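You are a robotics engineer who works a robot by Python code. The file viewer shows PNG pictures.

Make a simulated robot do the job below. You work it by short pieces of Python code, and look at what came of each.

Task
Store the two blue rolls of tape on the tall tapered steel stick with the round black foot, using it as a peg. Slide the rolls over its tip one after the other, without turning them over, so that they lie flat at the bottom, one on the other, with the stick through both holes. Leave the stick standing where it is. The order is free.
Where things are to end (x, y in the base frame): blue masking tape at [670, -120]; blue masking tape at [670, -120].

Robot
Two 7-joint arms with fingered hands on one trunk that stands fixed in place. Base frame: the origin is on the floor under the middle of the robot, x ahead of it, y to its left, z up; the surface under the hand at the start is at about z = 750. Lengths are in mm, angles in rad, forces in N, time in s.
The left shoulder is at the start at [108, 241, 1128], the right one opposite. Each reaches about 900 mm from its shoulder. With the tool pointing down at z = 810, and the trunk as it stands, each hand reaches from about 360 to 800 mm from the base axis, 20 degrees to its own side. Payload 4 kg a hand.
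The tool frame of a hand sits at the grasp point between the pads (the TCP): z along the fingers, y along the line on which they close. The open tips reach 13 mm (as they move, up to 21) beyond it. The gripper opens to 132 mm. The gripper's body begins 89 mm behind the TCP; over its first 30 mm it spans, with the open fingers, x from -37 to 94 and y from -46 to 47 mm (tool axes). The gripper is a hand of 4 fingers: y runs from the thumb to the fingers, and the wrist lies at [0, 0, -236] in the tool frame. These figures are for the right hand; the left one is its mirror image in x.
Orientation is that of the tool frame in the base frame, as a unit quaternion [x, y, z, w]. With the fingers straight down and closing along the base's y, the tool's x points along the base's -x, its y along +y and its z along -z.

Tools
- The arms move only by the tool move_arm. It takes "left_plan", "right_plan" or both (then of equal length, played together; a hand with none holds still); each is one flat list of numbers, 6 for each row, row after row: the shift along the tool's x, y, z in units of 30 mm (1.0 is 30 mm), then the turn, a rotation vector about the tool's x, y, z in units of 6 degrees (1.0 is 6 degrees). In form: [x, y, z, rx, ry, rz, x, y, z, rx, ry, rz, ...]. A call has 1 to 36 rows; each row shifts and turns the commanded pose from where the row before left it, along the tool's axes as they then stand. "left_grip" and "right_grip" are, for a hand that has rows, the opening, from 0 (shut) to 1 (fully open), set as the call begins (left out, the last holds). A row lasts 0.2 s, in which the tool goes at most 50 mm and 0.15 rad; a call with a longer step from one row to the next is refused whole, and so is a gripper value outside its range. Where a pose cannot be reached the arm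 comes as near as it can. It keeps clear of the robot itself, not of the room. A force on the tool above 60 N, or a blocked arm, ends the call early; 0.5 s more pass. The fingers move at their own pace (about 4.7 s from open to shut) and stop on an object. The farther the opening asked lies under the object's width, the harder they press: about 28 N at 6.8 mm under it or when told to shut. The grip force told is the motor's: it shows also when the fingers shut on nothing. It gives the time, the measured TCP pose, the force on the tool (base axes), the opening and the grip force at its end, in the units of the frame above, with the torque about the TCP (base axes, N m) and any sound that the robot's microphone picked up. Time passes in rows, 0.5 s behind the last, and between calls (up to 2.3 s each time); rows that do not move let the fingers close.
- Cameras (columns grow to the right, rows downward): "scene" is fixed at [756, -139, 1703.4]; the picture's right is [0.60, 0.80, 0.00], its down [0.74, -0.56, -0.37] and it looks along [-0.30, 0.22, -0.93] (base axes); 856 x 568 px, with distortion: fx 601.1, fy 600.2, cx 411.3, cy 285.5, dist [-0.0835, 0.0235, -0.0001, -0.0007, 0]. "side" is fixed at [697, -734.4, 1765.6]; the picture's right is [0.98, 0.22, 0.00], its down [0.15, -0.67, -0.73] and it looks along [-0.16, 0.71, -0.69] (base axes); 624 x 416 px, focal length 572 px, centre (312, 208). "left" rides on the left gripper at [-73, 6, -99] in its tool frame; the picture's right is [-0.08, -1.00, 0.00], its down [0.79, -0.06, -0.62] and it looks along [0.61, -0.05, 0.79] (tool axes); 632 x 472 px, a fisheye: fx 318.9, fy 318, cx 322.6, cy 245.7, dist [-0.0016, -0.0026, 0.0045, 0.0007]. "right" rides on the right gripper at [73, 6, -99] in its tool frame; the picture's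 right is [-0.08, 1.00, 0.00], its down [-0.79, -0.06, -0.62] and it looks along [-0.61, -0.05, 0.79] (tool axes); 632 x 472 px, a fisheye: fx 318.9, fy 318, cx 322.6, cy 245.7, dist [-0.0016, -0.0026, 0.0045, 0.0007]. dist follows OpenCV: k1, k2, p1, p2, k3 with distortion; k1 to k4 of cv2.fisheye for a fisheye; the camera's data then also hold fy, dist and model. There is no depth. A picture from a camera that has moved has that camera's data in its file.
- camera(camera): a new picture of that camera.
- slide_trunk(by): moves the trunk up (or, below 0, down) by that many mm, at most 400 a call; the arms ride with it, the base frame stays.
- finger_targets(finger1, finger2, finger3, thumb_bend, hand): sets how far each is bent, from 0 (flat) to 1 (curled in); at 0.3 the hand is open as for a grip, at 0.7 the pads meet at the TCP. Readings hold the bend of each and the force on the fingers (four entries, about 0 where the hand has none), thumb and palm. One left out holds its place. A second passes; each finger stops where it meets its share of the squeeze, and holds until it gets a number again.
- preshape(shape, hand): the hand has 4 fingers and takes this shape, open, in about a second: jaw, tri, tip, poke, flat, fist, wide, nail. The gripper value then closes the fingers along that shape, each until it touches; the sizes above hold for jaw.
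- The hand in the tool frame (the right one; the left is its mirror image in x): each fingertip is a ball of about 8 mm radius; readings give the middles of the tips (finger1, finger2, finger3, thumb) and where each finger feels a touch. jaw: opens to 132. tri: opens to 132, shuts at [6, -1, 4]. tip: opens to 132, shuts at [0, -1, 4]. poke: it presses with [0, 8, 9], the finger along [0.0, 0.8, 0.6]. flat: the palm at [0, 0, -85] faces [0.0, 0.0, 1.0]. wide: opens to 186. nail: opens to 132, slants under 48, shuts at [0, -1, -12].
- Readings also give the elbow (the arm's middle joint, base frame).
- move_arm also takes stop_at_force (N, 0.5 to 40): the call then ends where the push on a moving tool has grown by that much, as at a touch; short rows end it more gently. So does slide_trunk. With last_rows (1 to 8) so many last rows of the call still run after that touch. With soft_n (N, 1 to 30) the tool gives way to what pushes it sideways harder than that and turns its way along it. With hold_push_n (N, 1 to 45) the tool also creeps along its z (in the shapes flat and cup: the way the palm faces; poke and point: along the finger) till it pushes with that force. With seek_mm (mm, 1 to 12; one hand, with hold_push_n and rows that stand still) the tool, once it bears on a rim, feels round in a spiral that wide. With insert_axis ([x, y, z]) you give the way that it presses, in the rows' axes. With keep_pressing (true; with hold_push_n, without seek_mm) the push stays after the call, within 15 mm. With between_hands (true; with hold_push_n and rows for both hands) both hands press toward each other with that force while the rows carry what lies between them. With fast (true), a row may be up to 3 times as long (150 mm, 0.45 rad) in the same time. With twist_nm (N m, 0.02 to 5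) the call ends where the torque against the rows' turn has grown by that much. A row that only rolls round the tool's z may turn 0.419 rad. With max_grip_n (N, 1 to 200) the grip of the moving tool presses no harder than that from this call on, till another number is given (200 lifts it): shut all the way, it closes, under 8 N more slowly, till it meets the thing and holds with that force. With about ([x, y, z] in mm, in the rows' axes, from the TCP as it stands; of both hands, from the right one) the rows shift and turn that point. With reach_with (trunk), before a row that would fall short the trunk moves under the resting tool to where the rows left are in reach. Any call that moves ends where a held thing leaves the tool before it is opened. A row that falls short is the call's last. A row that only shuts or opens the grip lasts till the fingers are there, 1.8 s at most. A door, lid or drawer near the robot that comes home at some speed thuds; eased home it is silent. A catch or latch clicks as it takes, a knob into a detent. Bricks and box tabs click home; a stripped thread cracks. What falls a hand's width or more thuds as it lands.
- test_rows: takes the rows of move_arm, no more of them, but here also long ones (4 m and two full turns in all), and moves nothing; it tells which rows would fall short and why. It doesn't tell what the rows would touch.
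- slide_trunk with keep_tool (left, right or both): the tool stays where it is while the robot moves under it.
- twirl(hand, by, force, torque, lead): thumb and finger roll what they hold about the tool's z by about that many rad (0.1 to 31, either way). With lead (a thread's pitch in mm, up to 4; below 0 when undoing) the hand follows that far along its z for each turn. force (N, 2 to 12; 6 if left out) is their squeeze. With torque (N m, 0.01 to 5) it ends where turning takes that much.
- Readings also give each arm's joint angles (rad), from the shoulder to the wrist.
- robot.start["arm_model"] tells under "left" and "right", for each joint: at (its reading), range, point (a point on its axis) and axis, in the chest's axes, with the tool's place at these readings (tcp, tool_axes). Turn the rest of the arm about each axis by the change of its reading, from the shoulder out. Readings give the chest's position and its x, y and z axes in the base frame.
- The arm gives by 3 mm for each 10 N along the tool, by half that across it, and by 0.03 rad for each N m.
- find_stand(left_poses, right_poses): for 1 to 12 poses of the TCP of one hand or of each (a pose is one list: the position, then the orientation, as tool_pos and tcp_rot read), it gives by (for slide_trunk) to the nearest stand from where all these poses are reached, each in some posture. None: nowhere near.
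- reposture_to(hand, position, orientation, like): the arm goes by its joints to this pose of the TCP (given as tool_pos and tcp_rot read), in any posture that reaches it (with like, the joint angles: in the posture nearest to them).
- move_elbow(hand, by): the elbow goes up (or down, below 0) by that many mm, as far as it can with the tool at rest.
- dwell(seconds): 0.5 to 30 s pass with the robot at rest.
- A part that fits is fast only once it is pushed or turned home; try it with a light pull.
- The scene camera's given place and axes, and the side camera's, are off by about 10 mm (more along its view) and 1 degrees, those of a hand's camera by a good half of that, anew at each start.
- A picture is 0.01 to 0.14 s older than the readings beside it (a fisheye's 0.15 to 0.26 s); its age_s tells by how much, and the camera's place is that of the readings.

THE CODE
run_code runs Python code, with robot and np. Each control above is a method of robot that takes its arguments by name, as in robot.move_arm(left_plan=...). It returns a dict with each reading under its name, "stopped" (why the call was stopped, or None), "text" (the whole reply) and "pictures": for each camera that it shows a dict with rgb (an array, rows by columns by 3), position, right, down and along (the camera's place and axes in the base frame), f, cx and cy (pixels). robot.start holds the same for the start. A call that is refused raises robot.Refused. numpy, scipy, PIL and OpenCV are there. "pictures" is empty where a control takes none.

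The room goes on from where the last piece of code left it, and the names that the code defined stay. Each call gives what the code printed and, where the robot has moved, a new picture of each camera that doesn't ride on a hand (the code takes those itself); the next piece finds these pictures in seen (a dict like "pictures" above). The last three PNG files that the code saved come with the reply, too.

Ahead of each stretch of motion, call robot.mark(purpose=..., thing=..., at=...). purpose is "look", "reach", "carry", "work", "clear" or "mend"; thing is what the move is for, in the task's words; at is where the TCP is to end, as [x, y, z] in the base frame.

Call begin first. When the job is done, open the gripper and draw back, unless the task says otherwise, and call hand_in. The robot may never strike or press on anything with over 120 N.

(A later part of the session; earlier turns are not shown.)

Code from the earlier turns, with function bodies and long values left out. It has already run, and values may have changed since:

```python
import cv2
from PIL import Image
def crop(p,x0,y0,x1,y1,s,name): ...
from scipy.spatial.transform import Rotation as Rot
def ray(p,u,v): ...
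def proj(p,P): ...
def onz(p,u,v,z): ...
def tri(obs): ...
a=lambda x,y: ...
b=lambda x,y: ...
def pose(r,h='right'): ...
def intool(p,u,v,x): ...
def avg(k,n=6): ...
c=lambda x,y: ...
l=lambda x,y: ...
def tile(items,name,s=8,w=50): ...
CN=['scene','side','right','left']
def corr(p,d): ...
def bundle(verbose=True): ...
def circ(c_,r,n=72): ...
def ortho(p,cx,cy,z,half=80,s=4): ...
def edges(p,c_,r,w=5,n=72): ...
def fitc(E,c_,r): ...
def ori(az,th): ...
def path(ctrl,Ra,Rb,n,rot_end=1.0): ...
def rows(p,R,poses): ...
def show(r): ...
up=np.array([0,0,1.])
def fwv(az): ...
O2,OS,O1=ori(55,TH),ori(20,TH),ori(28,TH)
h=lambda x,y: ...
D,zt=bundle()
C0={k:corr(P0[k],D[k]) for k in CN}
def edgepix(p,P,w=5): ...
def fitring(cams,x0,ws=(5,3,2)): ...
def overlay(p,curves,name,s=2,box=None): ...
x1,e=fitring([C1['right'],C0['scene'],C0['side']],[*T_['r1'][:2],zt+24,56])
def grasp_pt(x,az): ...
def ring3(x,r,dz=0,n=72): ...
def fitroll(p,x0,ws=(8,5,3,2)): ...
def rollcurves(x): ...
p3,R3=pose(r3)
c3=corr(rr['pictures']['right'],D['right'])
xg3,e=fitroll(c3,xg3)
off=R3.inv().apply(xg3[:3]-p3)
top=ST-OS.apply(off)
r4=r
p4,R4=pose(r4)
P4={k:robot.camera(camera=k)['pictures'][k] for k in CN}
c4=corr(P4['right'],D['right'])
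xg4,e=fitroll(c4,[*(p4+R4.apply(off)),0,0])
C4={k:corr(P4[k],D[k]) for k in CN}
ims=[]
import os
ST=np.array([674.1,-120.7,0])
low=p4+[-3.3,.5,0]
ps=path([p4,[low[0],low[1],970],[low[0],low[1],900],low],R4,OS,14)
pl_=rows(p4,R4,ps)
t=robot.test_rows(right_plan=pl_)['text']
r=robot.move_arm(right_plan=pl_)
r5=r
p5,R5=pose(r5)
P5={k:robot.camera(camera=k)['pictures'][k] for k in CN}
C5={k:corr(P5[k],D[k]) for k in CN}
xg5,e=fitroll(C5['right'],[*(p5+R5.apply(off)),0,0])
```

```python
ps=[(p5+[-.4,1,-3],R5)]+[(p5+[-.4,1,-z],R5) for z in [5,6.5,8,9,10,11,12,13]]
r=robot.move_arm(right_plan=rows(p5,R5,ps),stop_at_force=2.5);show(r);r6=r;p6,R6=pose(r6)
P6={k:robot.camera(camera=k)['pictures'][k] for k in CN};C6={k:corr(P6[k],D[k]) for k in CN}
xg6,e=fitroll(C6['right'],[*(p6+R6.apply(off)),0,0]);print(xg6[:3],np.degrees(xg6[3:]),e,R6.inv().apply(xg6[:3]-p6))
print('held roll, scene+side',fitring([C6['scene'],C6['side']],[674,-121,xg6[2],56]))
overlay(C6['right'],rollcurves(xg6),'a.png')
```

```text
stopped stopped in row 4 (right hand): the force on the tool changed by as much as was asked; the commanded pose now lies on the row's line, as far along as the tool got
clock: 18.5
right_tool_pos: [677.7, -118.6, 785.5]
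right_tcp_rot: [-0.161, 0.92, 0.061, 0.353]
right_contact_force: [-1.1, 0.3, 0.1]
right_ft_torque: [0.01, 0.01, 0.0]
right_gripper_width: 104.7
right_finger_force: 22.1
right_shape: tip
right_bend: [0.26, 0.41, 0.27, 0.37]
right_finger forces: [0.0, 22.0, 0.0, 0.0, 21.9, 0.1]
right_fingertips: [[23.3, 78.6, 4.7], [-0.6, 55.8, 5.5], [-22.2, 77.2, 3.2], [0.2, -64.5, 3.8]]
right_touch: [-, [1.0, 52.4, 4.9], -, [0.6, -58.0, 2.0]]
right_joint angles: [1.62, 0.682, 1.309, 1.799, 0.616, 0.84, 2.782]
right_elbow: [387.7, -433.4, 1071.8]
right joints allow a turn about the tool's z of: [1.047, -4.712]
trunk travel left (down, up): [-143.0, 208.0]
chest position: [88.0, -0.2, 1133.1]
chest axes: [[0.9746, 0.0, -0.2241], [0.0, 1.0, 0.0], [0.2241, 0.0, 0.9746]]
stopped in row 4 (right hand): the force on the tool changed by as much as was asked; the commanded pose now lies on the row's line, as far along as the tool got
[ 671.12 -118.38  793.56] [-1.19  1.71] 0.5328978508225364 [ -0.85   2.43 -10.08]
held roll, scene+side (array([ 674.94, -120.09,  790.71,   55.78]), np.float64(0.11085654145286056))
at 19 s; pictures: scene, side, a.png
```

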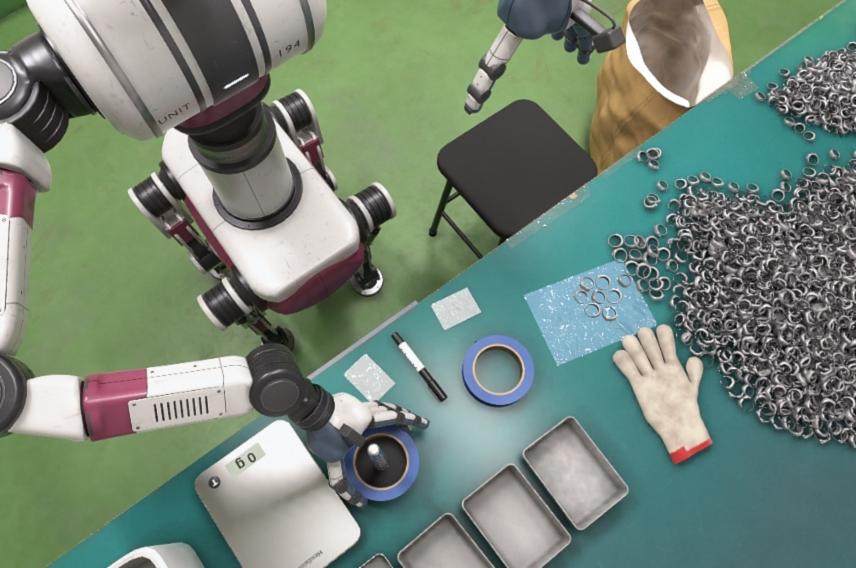

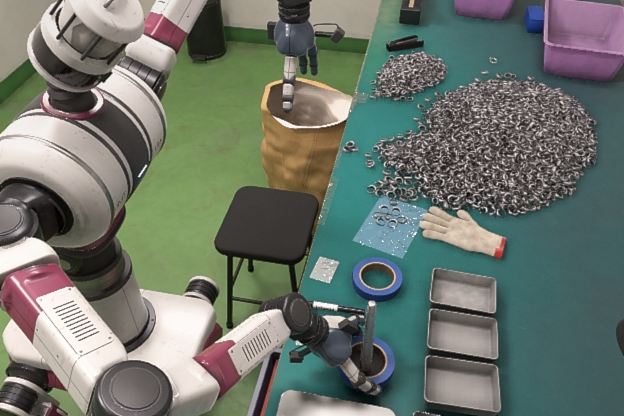

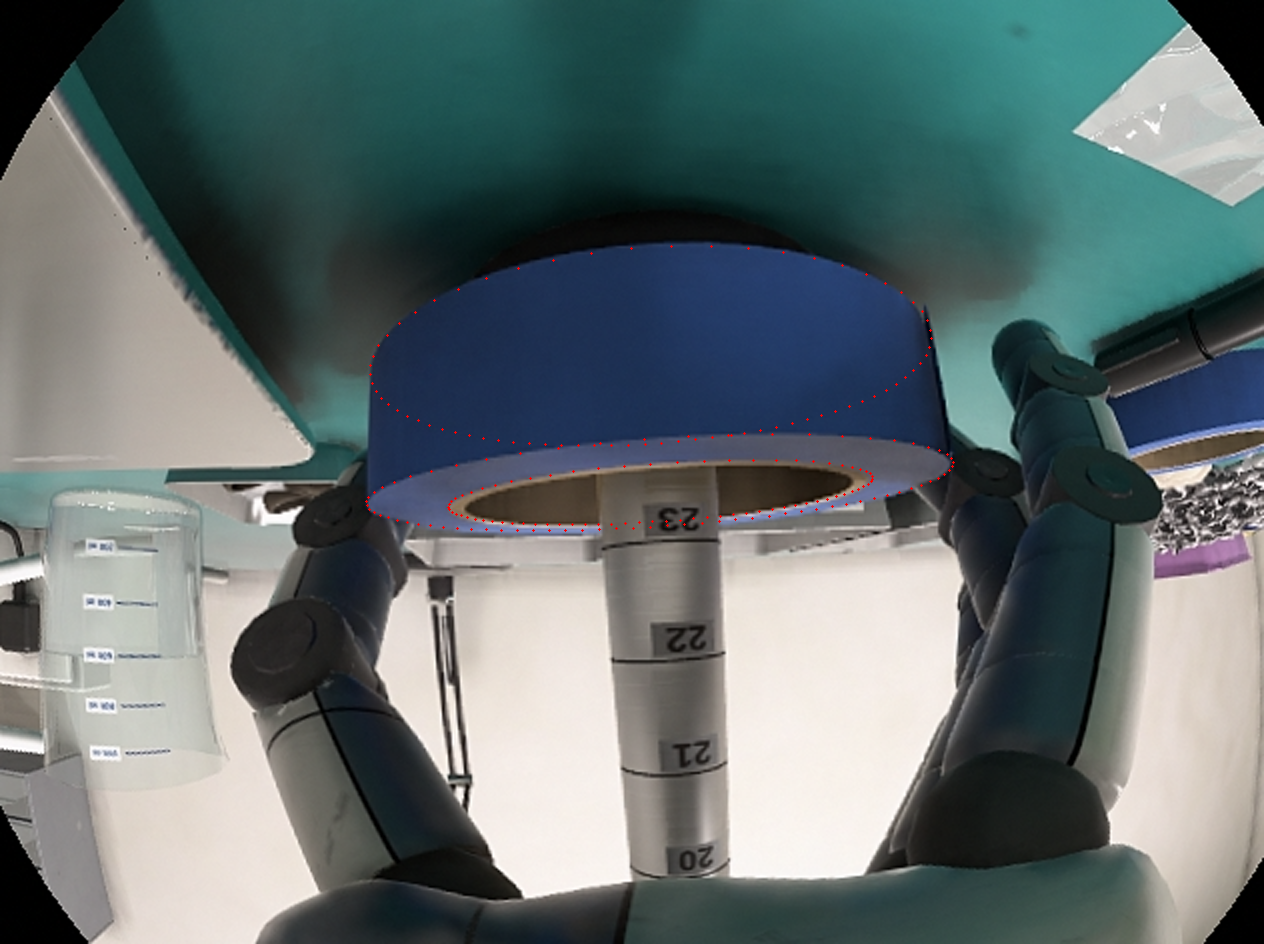

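```python
robot.mark(purpose='clear',thing='blue masking tape (left roll)',at=[595,-120,845])
r=robot.move_arm(right_plan=[0]*6,right_grip=1.0);show(r);r7=r;p7,R7=pose(r7)
P7={k:robot.camera(camera=k)['pictures'][k] for k in CN};C7={k:corr(P7[k],D[k]) for k in CN}
xg7,e=fitroll(C7['right'],[672,-120,792,0,0]);print(xg7[:3],np.degrees(xg7[3:]),e)
print('roll, scene+side',fitring([C7['scene'],C7['side']],[674,-121,790,56]))
overlay(C7['right'],rollcurves(xg7),'a.png')
O1=OS;f_=fwv(20)
G1=np.array([x1[0],x1[1],771.])-1*f_+1.5*fwv(110);pre=G1-25*f_+50*up
ps=path([p7,p7-45*f_+38*up,[570,-150,850],[565,-40,850],[590,75,850],pre],R7,O1,15)
for P,Q in ps:
    th=P+Q.apply([0,-76,4]);print(P,'thumb',th,'to stick',round(np.hypot(*(th-ST)[:2])))
print(robot.test_rows(right_plan=rows(p7,R7,ps+[(G1,O1)]))['text'])
```

```text
stopped None
clock: 20.1
right_tool_pos: [677.8, -118.5, 785.3]
right_tcp_rot: [-0.163, 0.919, 0.062, 0.353]
right_contact_force: [-0.2, 0.2, 0.6]
right_mean force: [-0.13, 0.08, 0.1]
right_ft_torque: [0.01, 0.02, 0.02]
right_gripper_width: 131.0
right_finger_force: 0.1
right_shape: tip
right_bend: [0.02, 0.3, 0.04, 0.31]
right_finger forces: [0.0, 0.0, 0.0, 0.1, 0.0, 0.1]
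right_fingertips: [[22.6, 101.1, -11.2], [-0.2, 74.0, 4.6], [-23.0, 100.1, -8.4], [-0.5, -75.2, 3.4]]
right_joint angles: [1.618, 0.681, 1.309, 1.799, 0.614, 0.841, 2.784]
right_elbow: [390.8, -433.1, 1071.4]
right joints allow a turn about the tool's z of: [1.047, -4.712]
trunk travel left (down, up): [-143.0, 208.0]
chest position: [88.0, -0.2, 1133.1]
chest axes: [[0.9746, 0.0, -0.224], [0.0, 1.0, 0.0], [0.224, 0.0, 0.9746]]
[ 671.3  -118.38  793.46] [-1.23  1.63] 0.47130121127242963
roll, scene+side (array([ 675.97, -119.82,  790.88,   55.22]), np.float64(0.2103201862537067))
[ 670.98 -120.95  791.29] thumb [ 699.6  -191.41  788.4 ] to stick 75
[ 659.44 -124.88  800.8 ] thumb [ 688.05 -195.34  797.9 ] to stick 76
[ 642.94 -129.84  813.01] thumb [ 671.55 -200.31  810.12] to stick 80
[ 621.15 -134.35  826.69] thumb [ 649.75 -204.82  823.79] to stick 88
[ 594.21 -132.58  839.85] thumb [ 622.81 -203.05  836.94] to stick 97
[ 573.98 -108.91  847.73] thumb [ 602.56 -179.38  844.81] to stick 93
[569.35 -74.11 849.73] thumb [ 597.92 -144.59  846.8 ] to stick 80
[571.16 -38.23 850.  ] thumb [ 599.72 -108.71  847.06] to stick 75
[575.92  -3.26 849.83] thumb [604.47 -73.75 846.89] to stick 84
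[584.1   29.03 848.18] thumb [612.64 -41.46 845.23] to stick 100
[596.21  56.41 844.05] thumb [624.74 -14.08 841.1 ] to stick 117
[610.87  77.06 837.8 ] thumb [639.39   6.56 834.84] to stick 132
[625.32  90.78 830.88] thumb [653.84  20.29 827.91] to stick 142
[637.02  98.94 824.92] thumb [665.53  28.44 821.95] to stick 149
[644.46 103.12 821.  ] thumb [672.97  32.62 818.03] to stick 153
every row is in reach
right fingertips at the last pose, as now bent (base frame): [[610.0, 199.0, 763.0], [645.0, 183.0, 767.0], [644.0, 209.0, 793.0], [695.0, 43.0, 768.0]]
at 20 s; pictures: scene, side, a.png
```

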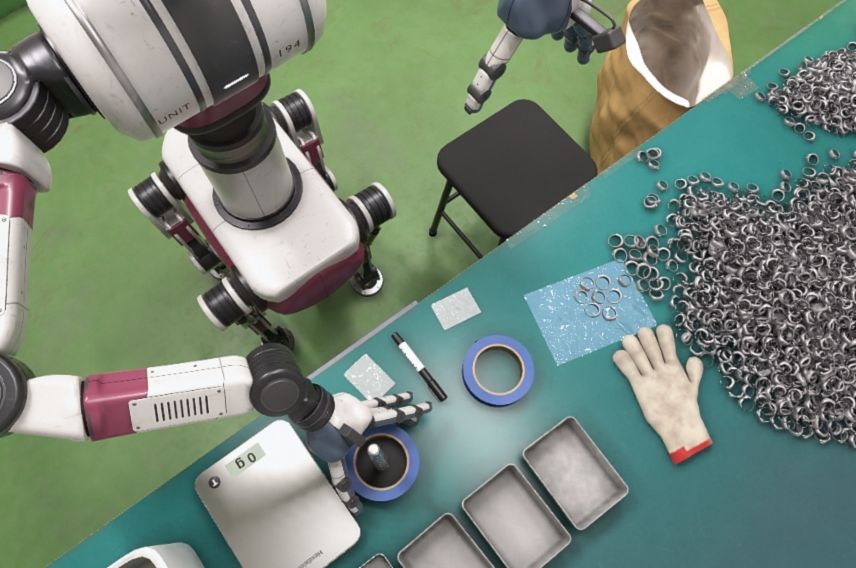

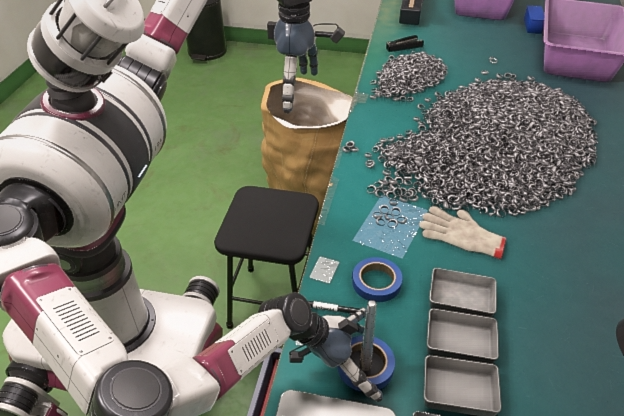

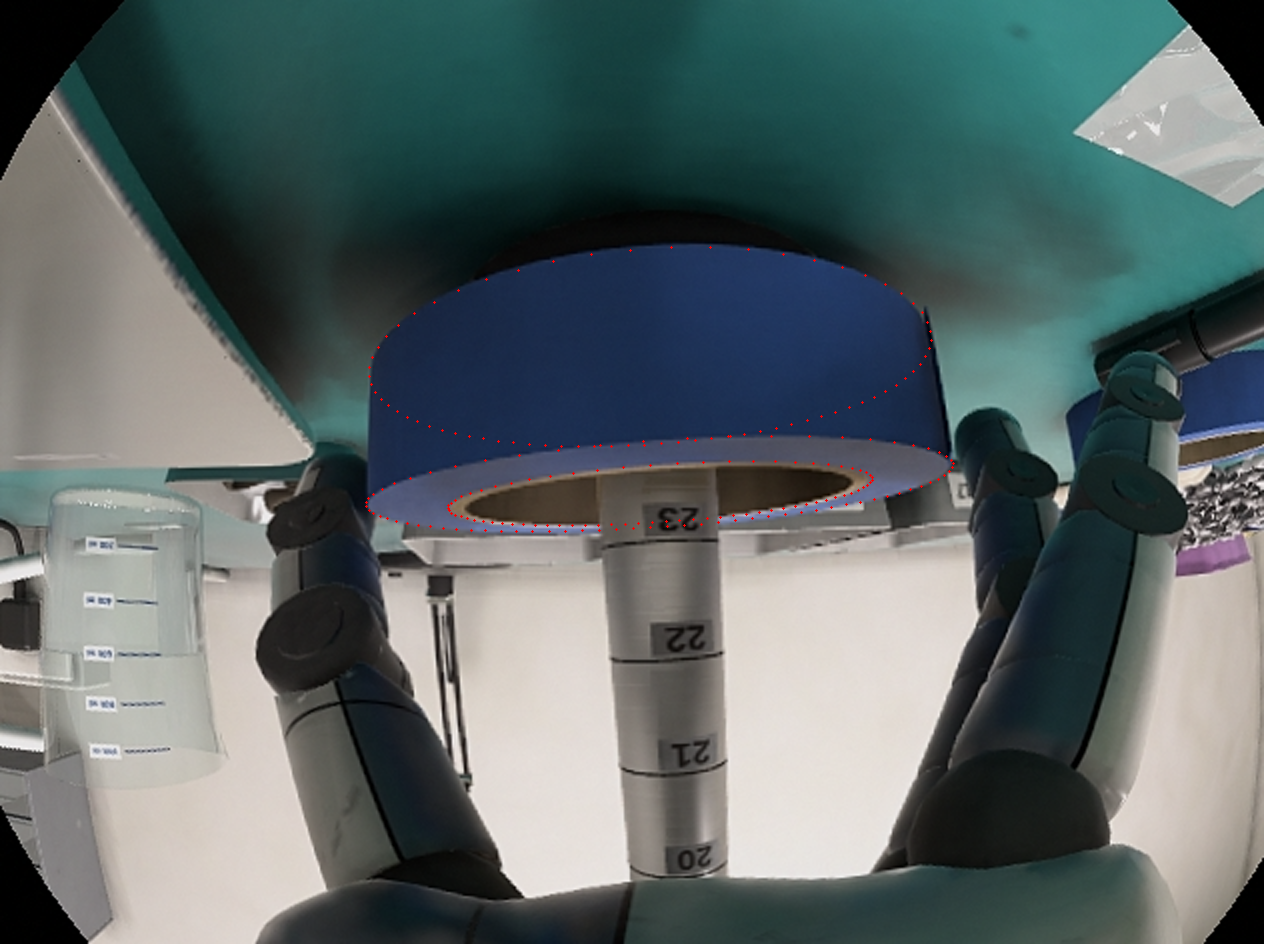

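```python
robot.mark(purpose='reach',thing='blue masking tape (second roll)',at=list(G1))
r=robot.move_arm(right_plan=rows(p7,R7,ps));show(r);r8=r;p8,R8=pose(r8)
P8={k:robot.camera(camera=k)['pictures'][k] for k in CN};C8={k:corr(P8[k],D[k]) for k in CN}
xg8,e=fitroll(C8['right'],[*x1[:3],0,0]);print(xg8[:3],np.degrees(xg8[3:]),e)
print('second roll, scene+side',fitring([C8['scene'],C8['side']],x1))
print('placed roll',fitring([C8['scene'],C8['side']],[674.5,-120,790.5,56]),fitring([C8['scene'],C8['side']],[674.5,-120,790.5,37.7]))
overlay(C8['right'],rollcurves(xg8),'a.png')
xp=np.array([674.9,-120.1,790.7,0,0]);ims=[]
for k,box in [('side',(325,320,405,400)),('scene',(340,420,420,500)),('left',(530,0,610,80))]:
    overlay(C8[k],[ring3(xp,56),ring3(xp,56,-24)],'t.png',6,box);ims.append(np.array(Image.open('t.png')))
os.remove('t.png');Image.fromarray(np.hstack(ims)).save('b.png')
```

```text
stopped None
clock: 23.6
right_tool_pos: [644.5, 104.0, 821.0]
right_tcp_rot: [-0.163, 0.919, 0.062, 0.353]
right_contact_force: [0.1, 0.8, -0.3]
right_ft_torque: [-0.01, 0.0, 0.02]
right_gripper_width: 130.9
right_finger_force: 0.1
right_shape: tip
right_bend: [0.02, 0.3, 0.03, 0.31]
right_finger forces: [0.0, 0.0, 0.0, 0.0, 0.1, 0.0]
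right_fingertips: [[22.6, 100.5, -10.9], [-0.2, 74.0, 4.6], [-23.0, 100.1, -8.4], [-0.5, -75.2, 3.4]]
right_joint angles: [1.367, 0.14, 1.693, 1.604, 0.489, 1.302, 2.716]
right_elbow: [421.3, -259.2, 987.7]
right joints allow a turn about the tool's z of: [1.047, -4.014]
trunk travel left (down, up): [-143.0, 208.0]
chest position: [87.8, -0.2, 1133.4]
chest axes: [[0.9747, 0.0, -0.2233], [0.0, 1.0, 0.0], [0.2233, 0.0, 0.9747]]
[669.23 111.27 776.69] [-0.16  0.11] 0.18332405057605367
second roll, scene+side (array([669.31, 110.84, 773.33,  56.17]), np.float64(0.10053980604383744))
placed roll (array([ 674.84, -120.18,  791.15,   56.09]), np.float64(0.10124660478393367)) (array([ 674.93, -120.07,  791.35,   37.64]), np.float64(0.10084465736975126))
at 24 s; pictures: scene, side, a.png, b.png
```

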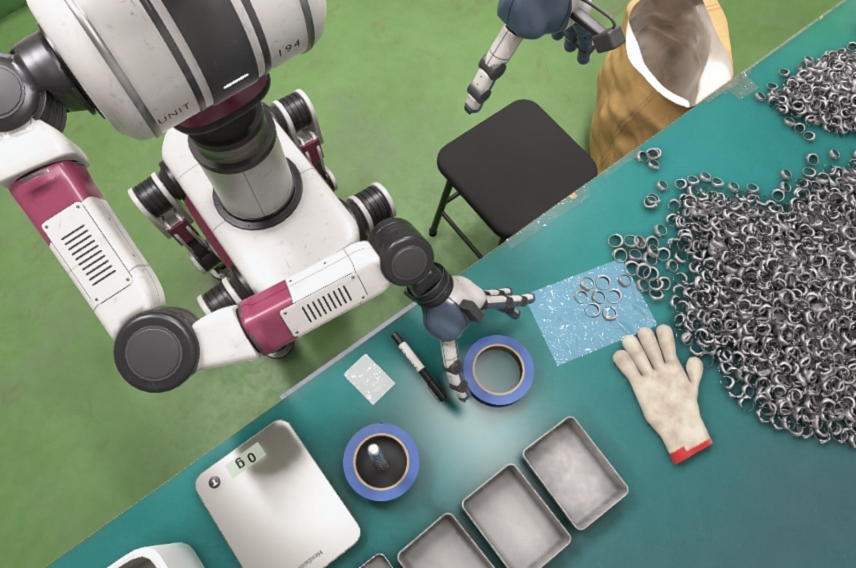

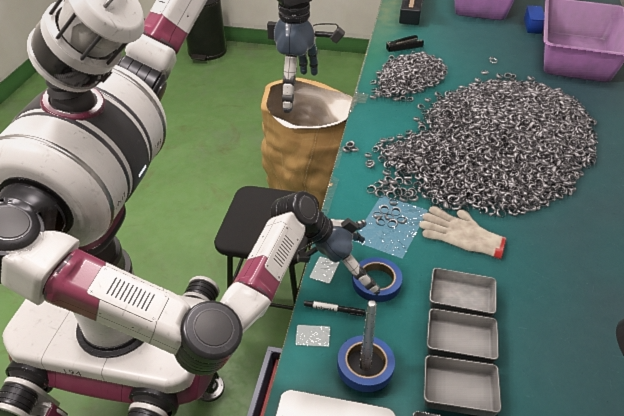

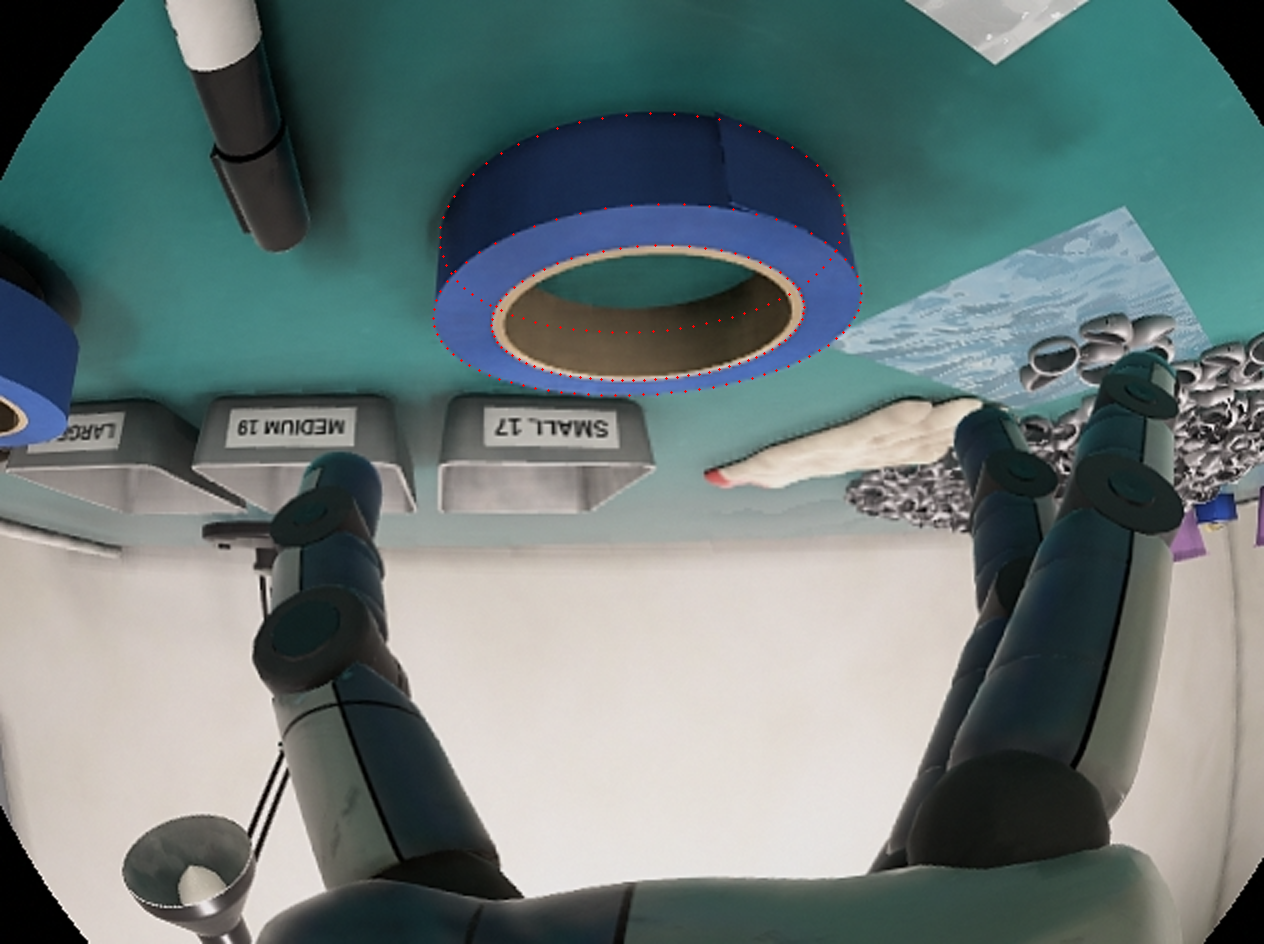

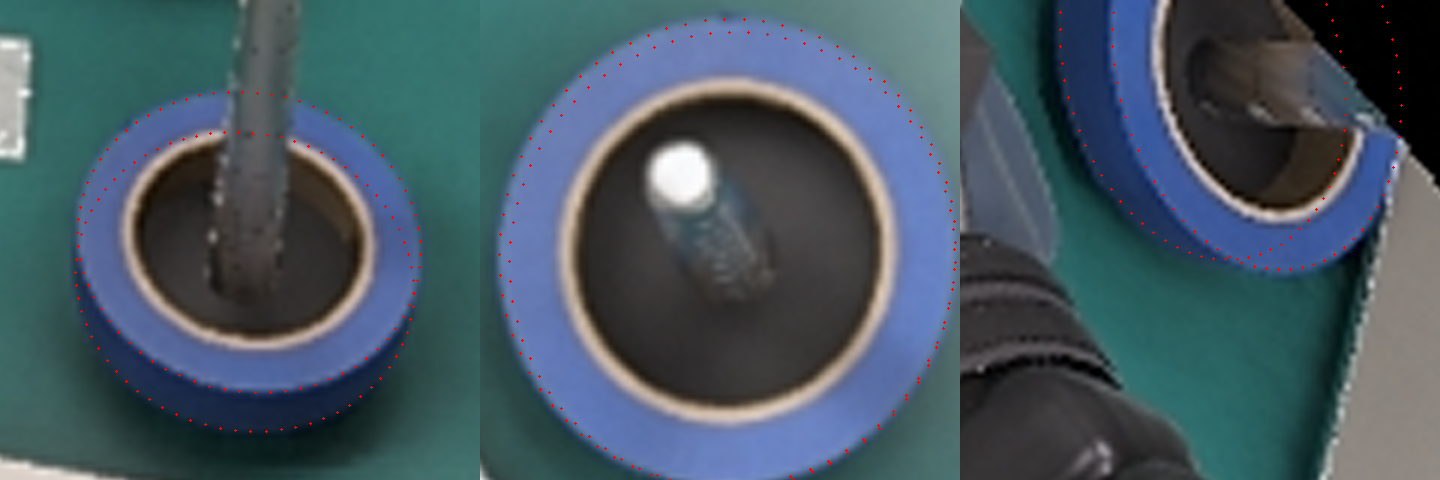

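```python
G1=np.array([669.3,111.1,772.])-1*f_+1.5*fwv(110)
r=robot.move_arm(right_plan=rows(p8,R8,path([p8,G1+22*up-4*f_,G1],R8,R8,6)));print(r['stopped'],r['right_tool_pos'],G1,r['right_contact_force'],r['right_finger forces'])
assert r['stopped'] is None and np.linalg.norm(r['right_contact_force'])<3
r=robot.move_arm(right_plan=[0]*6,right_grip=0.73,max_grip_n=22);show(r);r9=r;p9,R9=pose(r9)
c9=corr(robot.camera(camera='right')['pictures']['right'],D['right'])
xg9,e=fitroll(c9,xg8);print(xg9[:3],np.degrees(xg9[3:]),e,R9.inv().apply(xg9[:3]-p9))
overlay(c9,rollcurves(xg9),'a.png')
```

```text
None [666.5, 110.9, 770.0] [667.85 112.17 772.  ] [0.1, 0.3, 0.1] [0.0, 0.0, 0.0, 0.0, 0.1, 0.0]
stopped None
clock: 26.7
right_tool_pos: [666.3, 111.4, 771.6]
right_tcp_rot: [-0.162, 0.919, 0.061, 0.354]
right_contact_force: [0.3, -0.8, 0.2]
right_mean force: [0.16, 0.09, 0.41]
right_ft_torque: [0.04, 0.02, 0.0]
right_gripper_width: 105.5
right_finger_force: 21.8
right_shape: tip
right_bend: [0.14, 0.4, 0.16, 0.38]
right_finger forces: [0.0, 20.3, 0.0, 0.0, 20.9, 0.1]
right_fingertips: [[22.9, 90.2, -2.0], [0.1, 57.7, 6.3], [-22.5, 87.0, 0.0], [0.0, -62.0, 5.0]]
right_touch: [-, [0.2, 53.1, 6.2], -, [-0.4, -55.3, 2.6]]
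right_joint angles: [1.314, 0.091, 1.658, 1.428, 0.44, 1.164, 2.695]
right_elbow: [413.1, -241.1, 968.0]
right joints allow a turn about the tool's z of: [1.047, -3.491]
trunk travel left (down, up): [-143.0, 208.0]
chest position: [87.9, -0.3, 1133.4]
chest axes: [[0.9747, 0.0, -0.2234], [0.0, 1.0, 0.0001], [0.2234, -0.0001, 0.9747]]
[665.11 112.15 776.96] [0.35 0.43] 0.5253084902396115 [-2.96  1.1  -4.56]
at 27 s; pictures: scene, side, a.png
```

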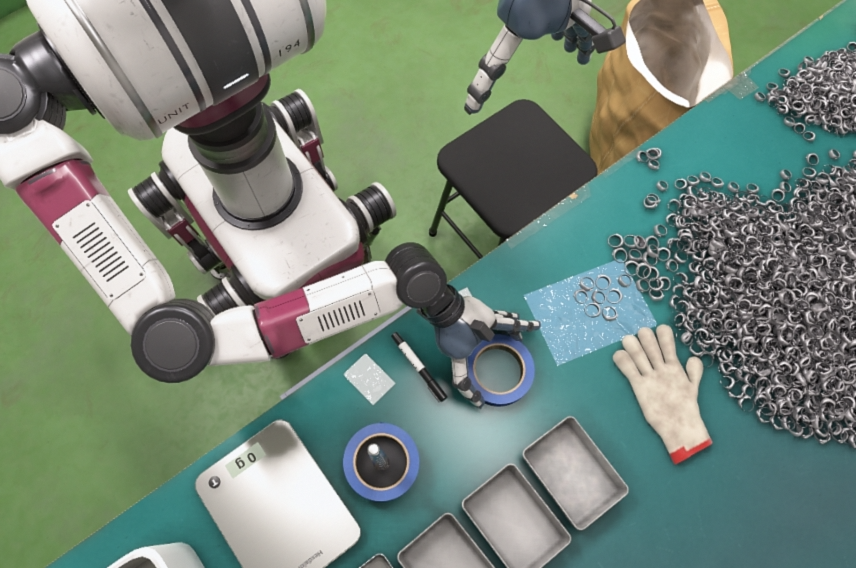

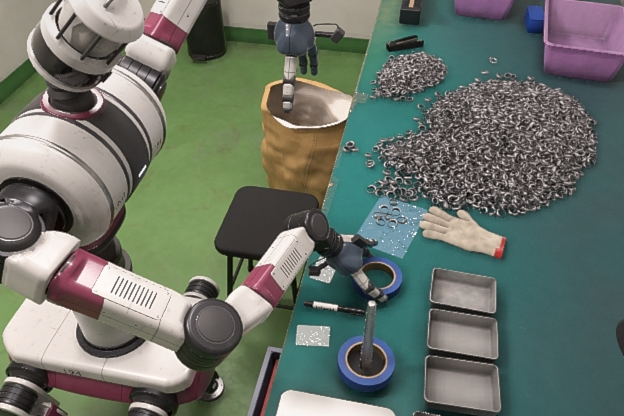

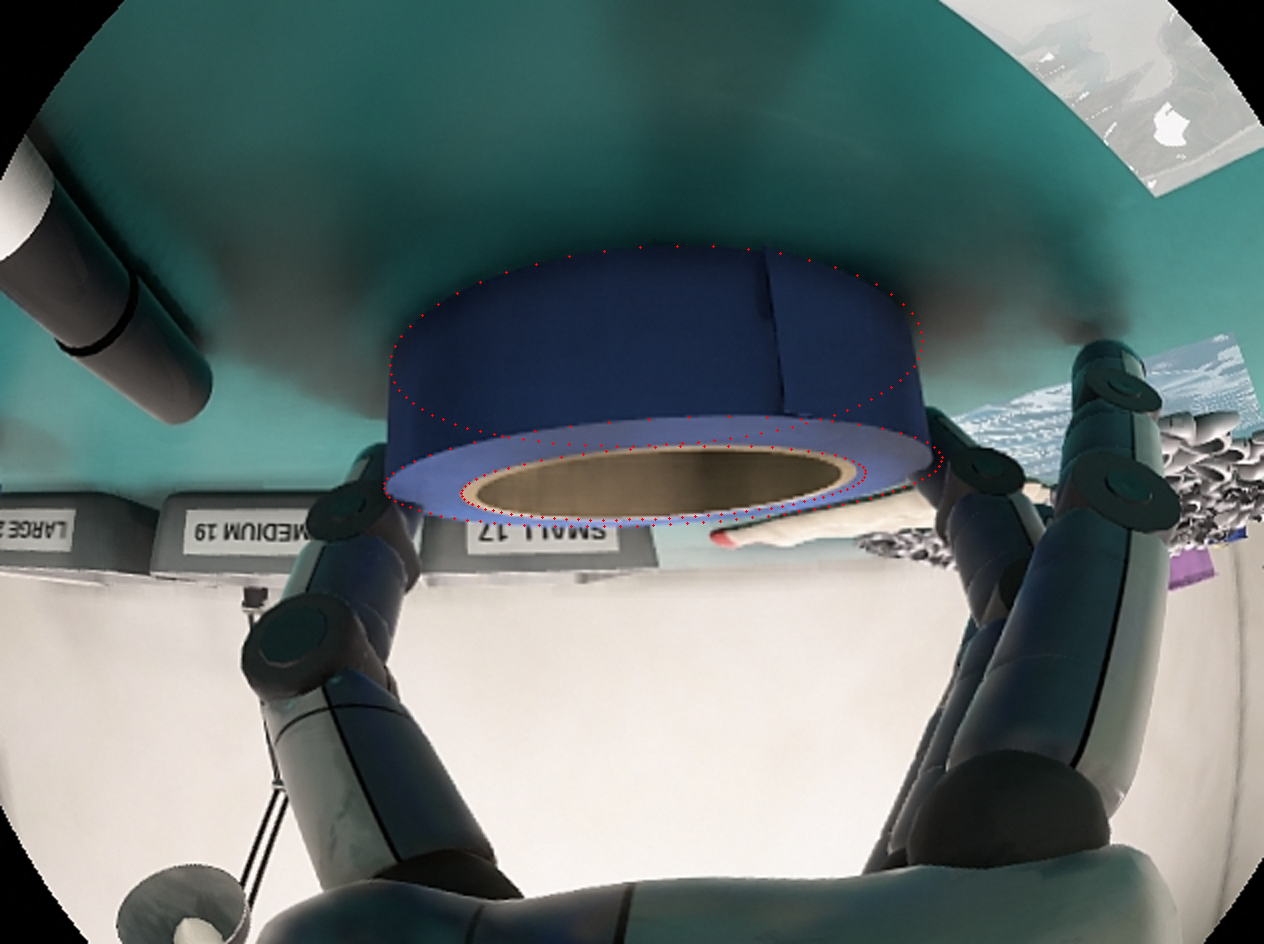

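```python
TG=np.array([674.8,-120.2,0])
top=TG-[2.5,-.5,0];top[2]=1010
robot.mark(purpose='carry',thing='blue masking tape (second roll)',at=[top[0],top[1],812])
ps=path([p9,p9+[0,0,130],[667,80,1030],top+[0,45,28],top],R9,OS,15)
print(np.array([q[0] for q in ps]))
pl_=rows(p9,R9,ps);t=robot.test_rows(right_plan=pl_)['text'];print(t);assert 'every row is in reach' in t
r=robot.move_arm(right_plan=pl_);show(r);r10=r;p10,R10=pose(r10)
P10={k:robot.camera(camera=k)['pictures'][k] for k in CN};C10={k:corr(P10[k],D[k]) for k in CN}
xg10,e=fitroll(C10['right'],[*(p10+[2,-.5,5]),0,0]);print(xg10[:3],np.degrees(xg10[3:]),e,R10.inv().apply(xg10[:3]-p10))
print('held roll, scene+side',fitring([C10['scene'],C10['side']],[*(xg10[:3]+[2,0,-1]),56]))
overlay(C10['right'],rollcurves(xg10),'a.png');crop(P10['scene'],280,360,450,520,5,'b.png')
```

```text
[[ 666.3   111.36  782.12]
 [ 666.31  111.14  799.42]
 [ 666.32  110.41  823.04]
 [ 666.37  108.65  852.23]
 [ 666.46  104.92  885.9 ]
 [ 666.67   97.52  922.49]
 [ 667.08   83.54  959.34]
 [ 667.82   59.52  991.34]
 [ 668.88   26.73 1013.04]
 [ 670.     -8.67 1024.64]
 [ 670.96  -42.27 1028.49]
 [ 671.67  -71.42 1026.72]
 [ 672.09  -94.43 1021.46]
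 [ 672.27 -110.49 1015.07]
 [ 672.3  -119.7  1010.  ]]
every row is in reach
right fingertips at the last pose, as now bent (base frame): [[625.0, -41.0, 996.0], [657.0, -63.0, 1006.0], [660.0, -32.0, 1025.0], [698.0, -176.0, 1006.0]]
stopped stopped in row 6 (right hand): the held thing left the tool; the commanded pose is now the measured one
clock: 28.3
right_tool_pos: [668.4, 103.7, 906.5]
right_tcp_rot: [-0.163, 0.919, 0.062, 0.353]
right_contact_force: [-0.3, -0.9, -0.4]
right_ft_torque: [0.0, 0.04, 0.01]
right_gripper_width: 90.9
right_finger_force: 0.0
right_shape: tip
right_bend: [0.0, 0.41, 0.04, 0.43]
right_finger forces: [0.0, 0.0, 0.1, 0.0, 0.0, 0.0]
right_fingertips: [[23.1, 102.8, -11.9], [-0.6, 54.6, 4.6], [-23.1, 99.2, -8.6], [-0.6, -56.7, 3.6]]
right_joint angles: [1.499, 0.126, 1.791, 1.59, 0.639, 1.381, 2.632]
right_elbow: [439.8, -253.7, 1034.6]
right joints allow a turn about the tool's z of: [1.047, -5.585]
trunk travel left (down, up): [-143.0, 208.0]
chest position: [88.2, -0.1, 1133.3]
chest axes: [[0.9746, 0.0, -0.2239], [0.0, 1.0, -0.0002], [0.2239, 0.0001, 0.9746]]
stopped in row 6 (right hand): the held thing left the tool; the commanded pose is now the measured one
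[668.44 102.3  908.89] [-0.83  4.11] 0.7463321810409977 [-1.27 -1.33 -2.07]
held roll, scene+side (array([674.66,  99.35, 913.53,  55.72]), np.float64(0.3328853239553702))
at 28 s; pictures: scene, side, a.png, b.png
```

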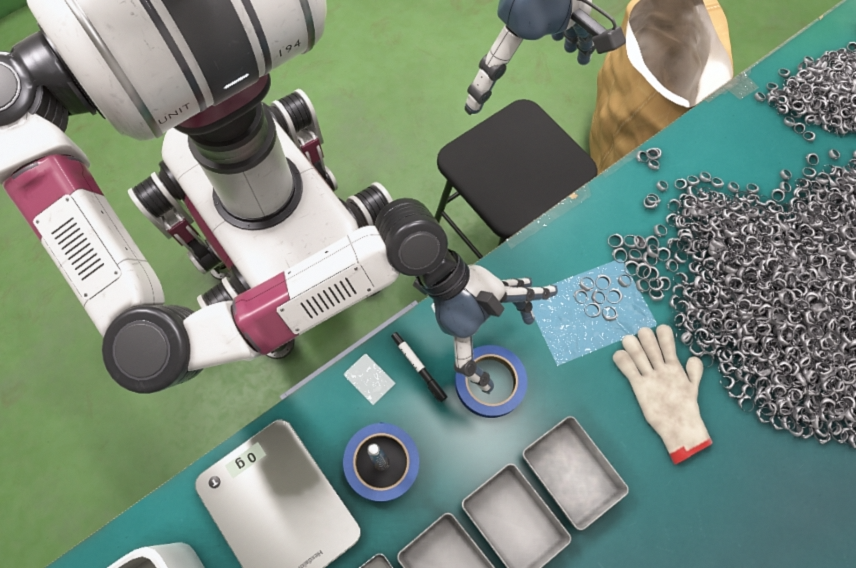

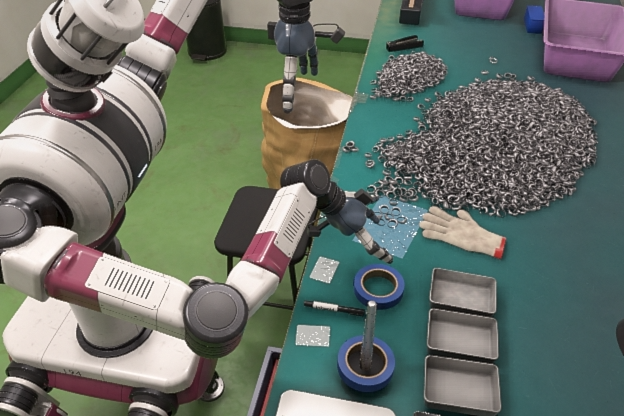

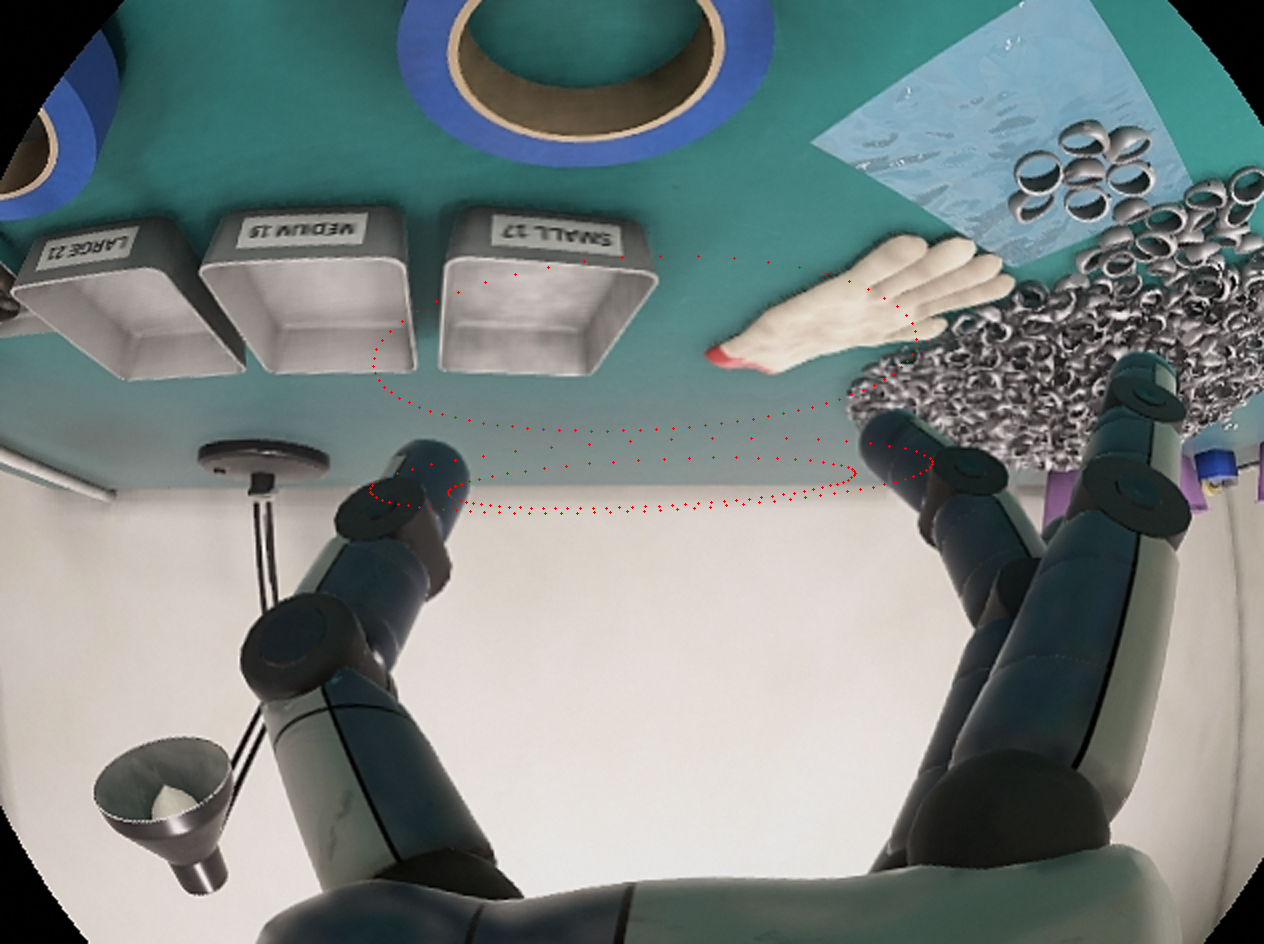

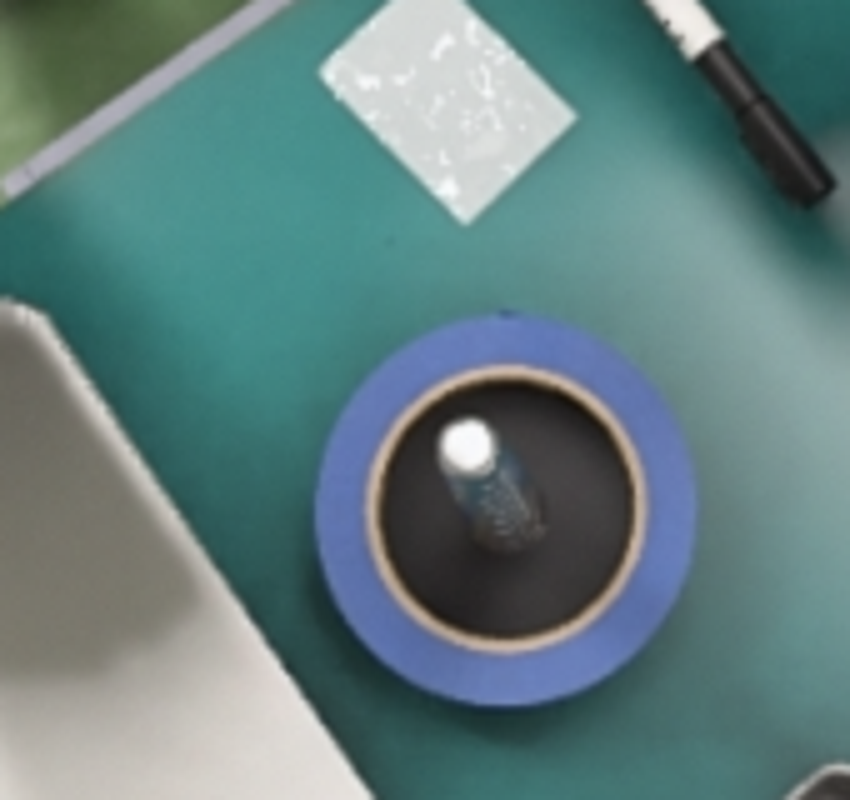

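```python
P10={k:robot.camera(camera=k)['pictures'][k] for k in CN};C10={k:corr(P10[k],D[k]) for k in CN}
g=onz(C10['scene'],491,380.5,773.5);print(g)
xn,e=fitring([C10['scene'],C10['side']],[*g,56]);print(xn,e)
xh,e=fitring([C10['right'],C10['scene']],xn);print(xh,e)
overlay(C10['right'],[circ(xh[:3],xh[3])],'a.png',2,(0,0,632,200))
Image.fromarray(np.hstack([ortho(C0['scene'],660,80,773.5,110,3),ortho(C10['scene'],660,80,773.5,110,3)])).save('b.png')
# the two grips compared
ims=[]
for cc in (c3,c9):
    ims.append(np.hstack([cv2.resize(cc['rgb'][195:305,x0:x0+110],None,fx=5,fy=5,interpolation=cv2.INTER_CUBIC) for x0 in (130,430)]))
Image.fromarray((255*(np.vstack(ims)/255.)**.6).astype(np.uint8)).save('c.png')
xg9b,e=fitroll(c9,[669.3,111.1,776.7,0,0],ws=(4,3,2));print(xg9b[:3],np.degrees(xg9b[3:]),e,xg9b[:3]-p9)
```

```text
[677.09  89.87 773.5 ]
[675.68  91.31 773.57  56.22] 0.09883176954230799
[675.76  91.2  775.59  56.14] 0.1546169367218483
[667.21 111.89 776.29] [-0.19  0.29] 0.466180811820728 [0.91 0.49 4.69]
at 28 s; pictures: a.png, b.png, c.png
```

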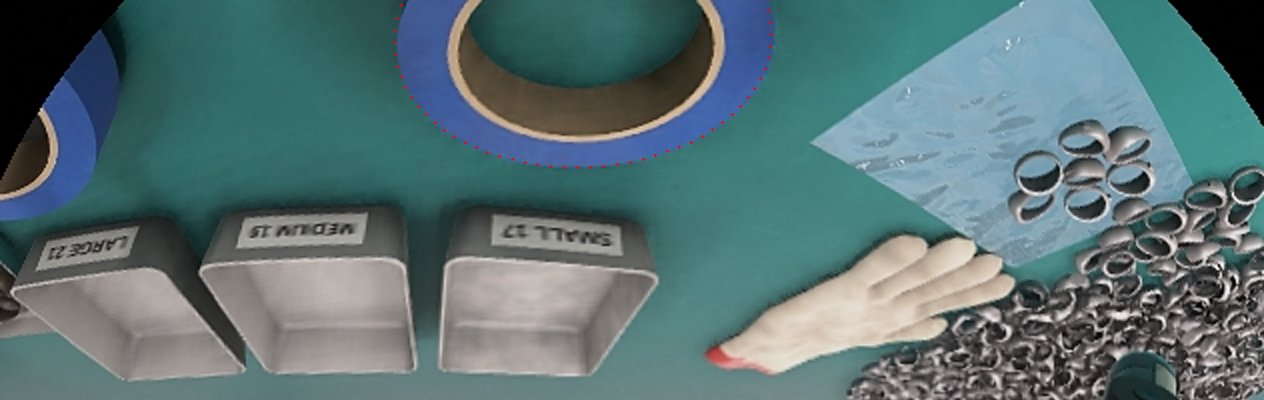

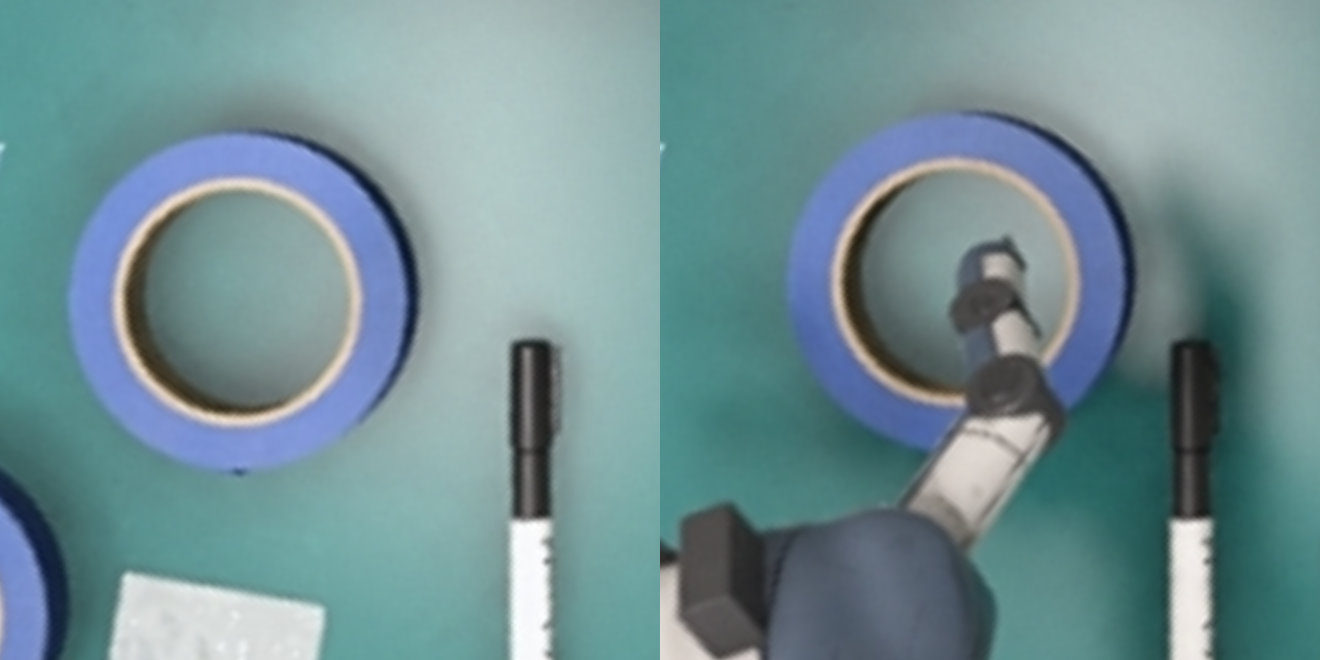

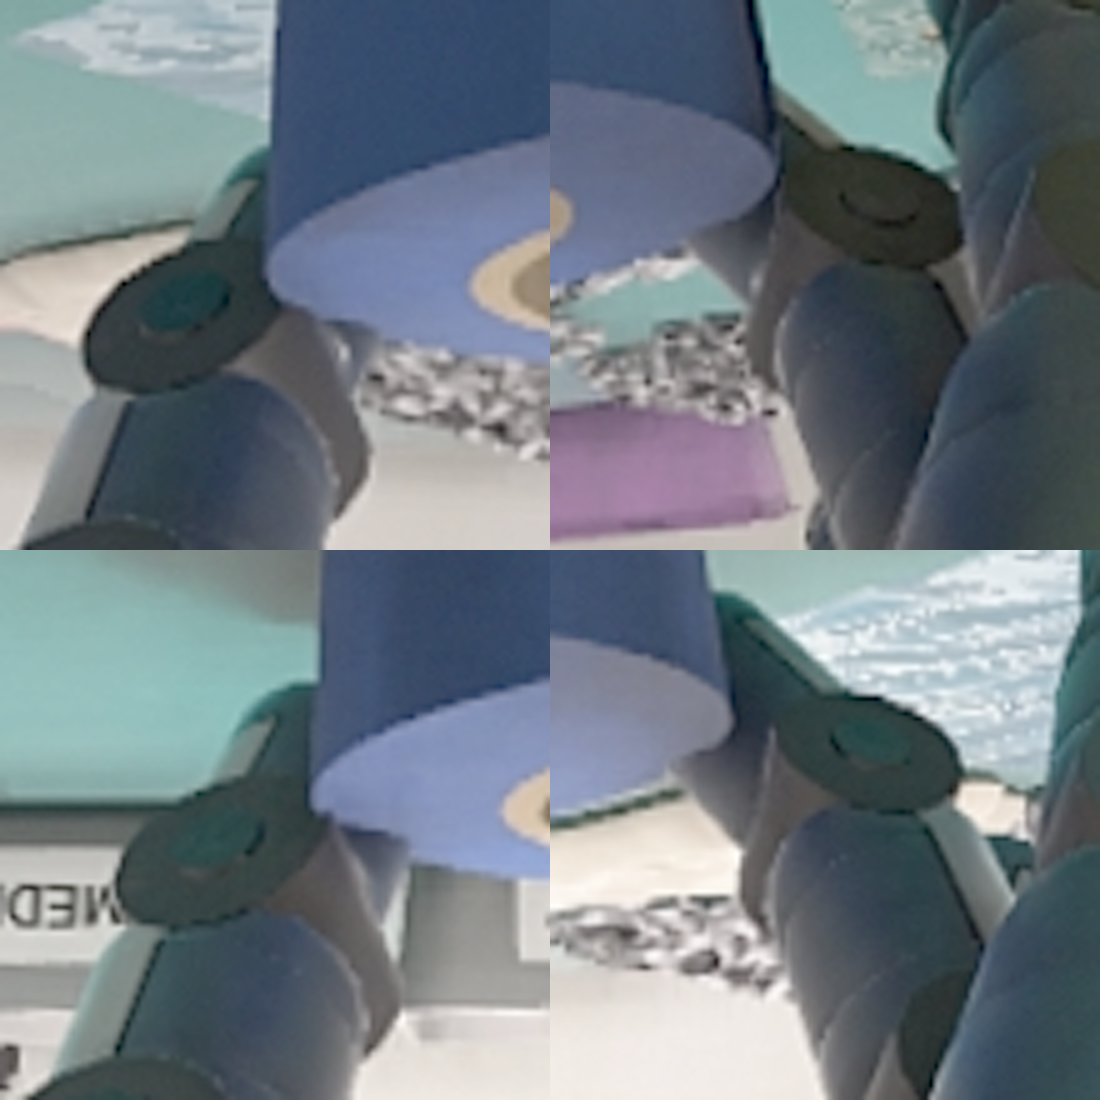

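```python
OB=Rot.from_rotvec(np.radians(3)*f_)*OS
G1=np.array([675.7,91.3,767.])+2*f_+1.5*fwv(110)
print([G1+OB.apply(t) for t in ([0,-76,4],[0,-64,4],[0,56,6],[23,90,-2])])
robot.mark(purpose='mend',thing='blue masking tape (second roll)',at=list(G1))
ps=path([p10,G1+90*up,G1+40*up,G1],R10,OB,13,.7)
r=robot.move_arm(right_plan=rows(p10,R10,ps),right_grip=1.0);show(r);r11=r;p11,R11=pose(r11)
c11=corr(robot.camera(camera='right')['pictures']['right'],D['right'])
xg11,e=fitroll(c11,[675,91.3,776.5,0,0],ws=(4,3,2));print(xg11[:3],np.degrees(xg11[3:]),e,xg11[:3]-p11)
overlay(c11,rollcurves(xg11),'a.png')
```

```text
[array([705.49,  23.14, 760.05]), array([701.39,  34.4 , 760.68]), array([661.63, 147.54, 765.48]), array([628.76, 172.23, 757.83])]
stopped None
clock: 31.5
right_tool_pos: [676.2, 92.7, 767.0]
right_tcp_rot: [-0.151, 0.921, 0.085, 0.35]
right_contact_force: [-0.6, 0.0, 0.7]
right_ft_torque: [0.0, 0.03, 0.01]
right_gripper_width: 131.6
right_finger_force: 0.0
right_shape: tip
right_bend: [0.0, 0.3, 0.0, 0.3]
right_finger forces: [0.1, 0.1, 0.0, 0.0, 0.0, 0.0]
right_fingertips: [[22.5, 103.0, -12.1], [-0.5, 74.2, 5.4], [-22.3, 102.9, -11.9], [-0.2, -75.5, 3.1]]
right_joint angles: [1.293, 0.152, 1.688, 1.443, 0.461, 1.096, 2.677]
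right_elbow: [410.3, -264.0, 967.0]
right joints allow a turn about the tool's z of: [1.047, -3.665]
trunk travel left (down, up): [-143.0, 208.0]
chest position: [87.9, -0.2, 1133.4]
chest axes: [[0.9747, 0.0, -0.2234], [0.0, 1.0, 0.0], [0.2234, 0.0, 0.9747]]
[675.19  91.26 775.61] [-0.19  0.39] 0.48763414046321574 [-1.01 -1.44  8.61]
at 31 s; pictures: scene, side, a.png
```

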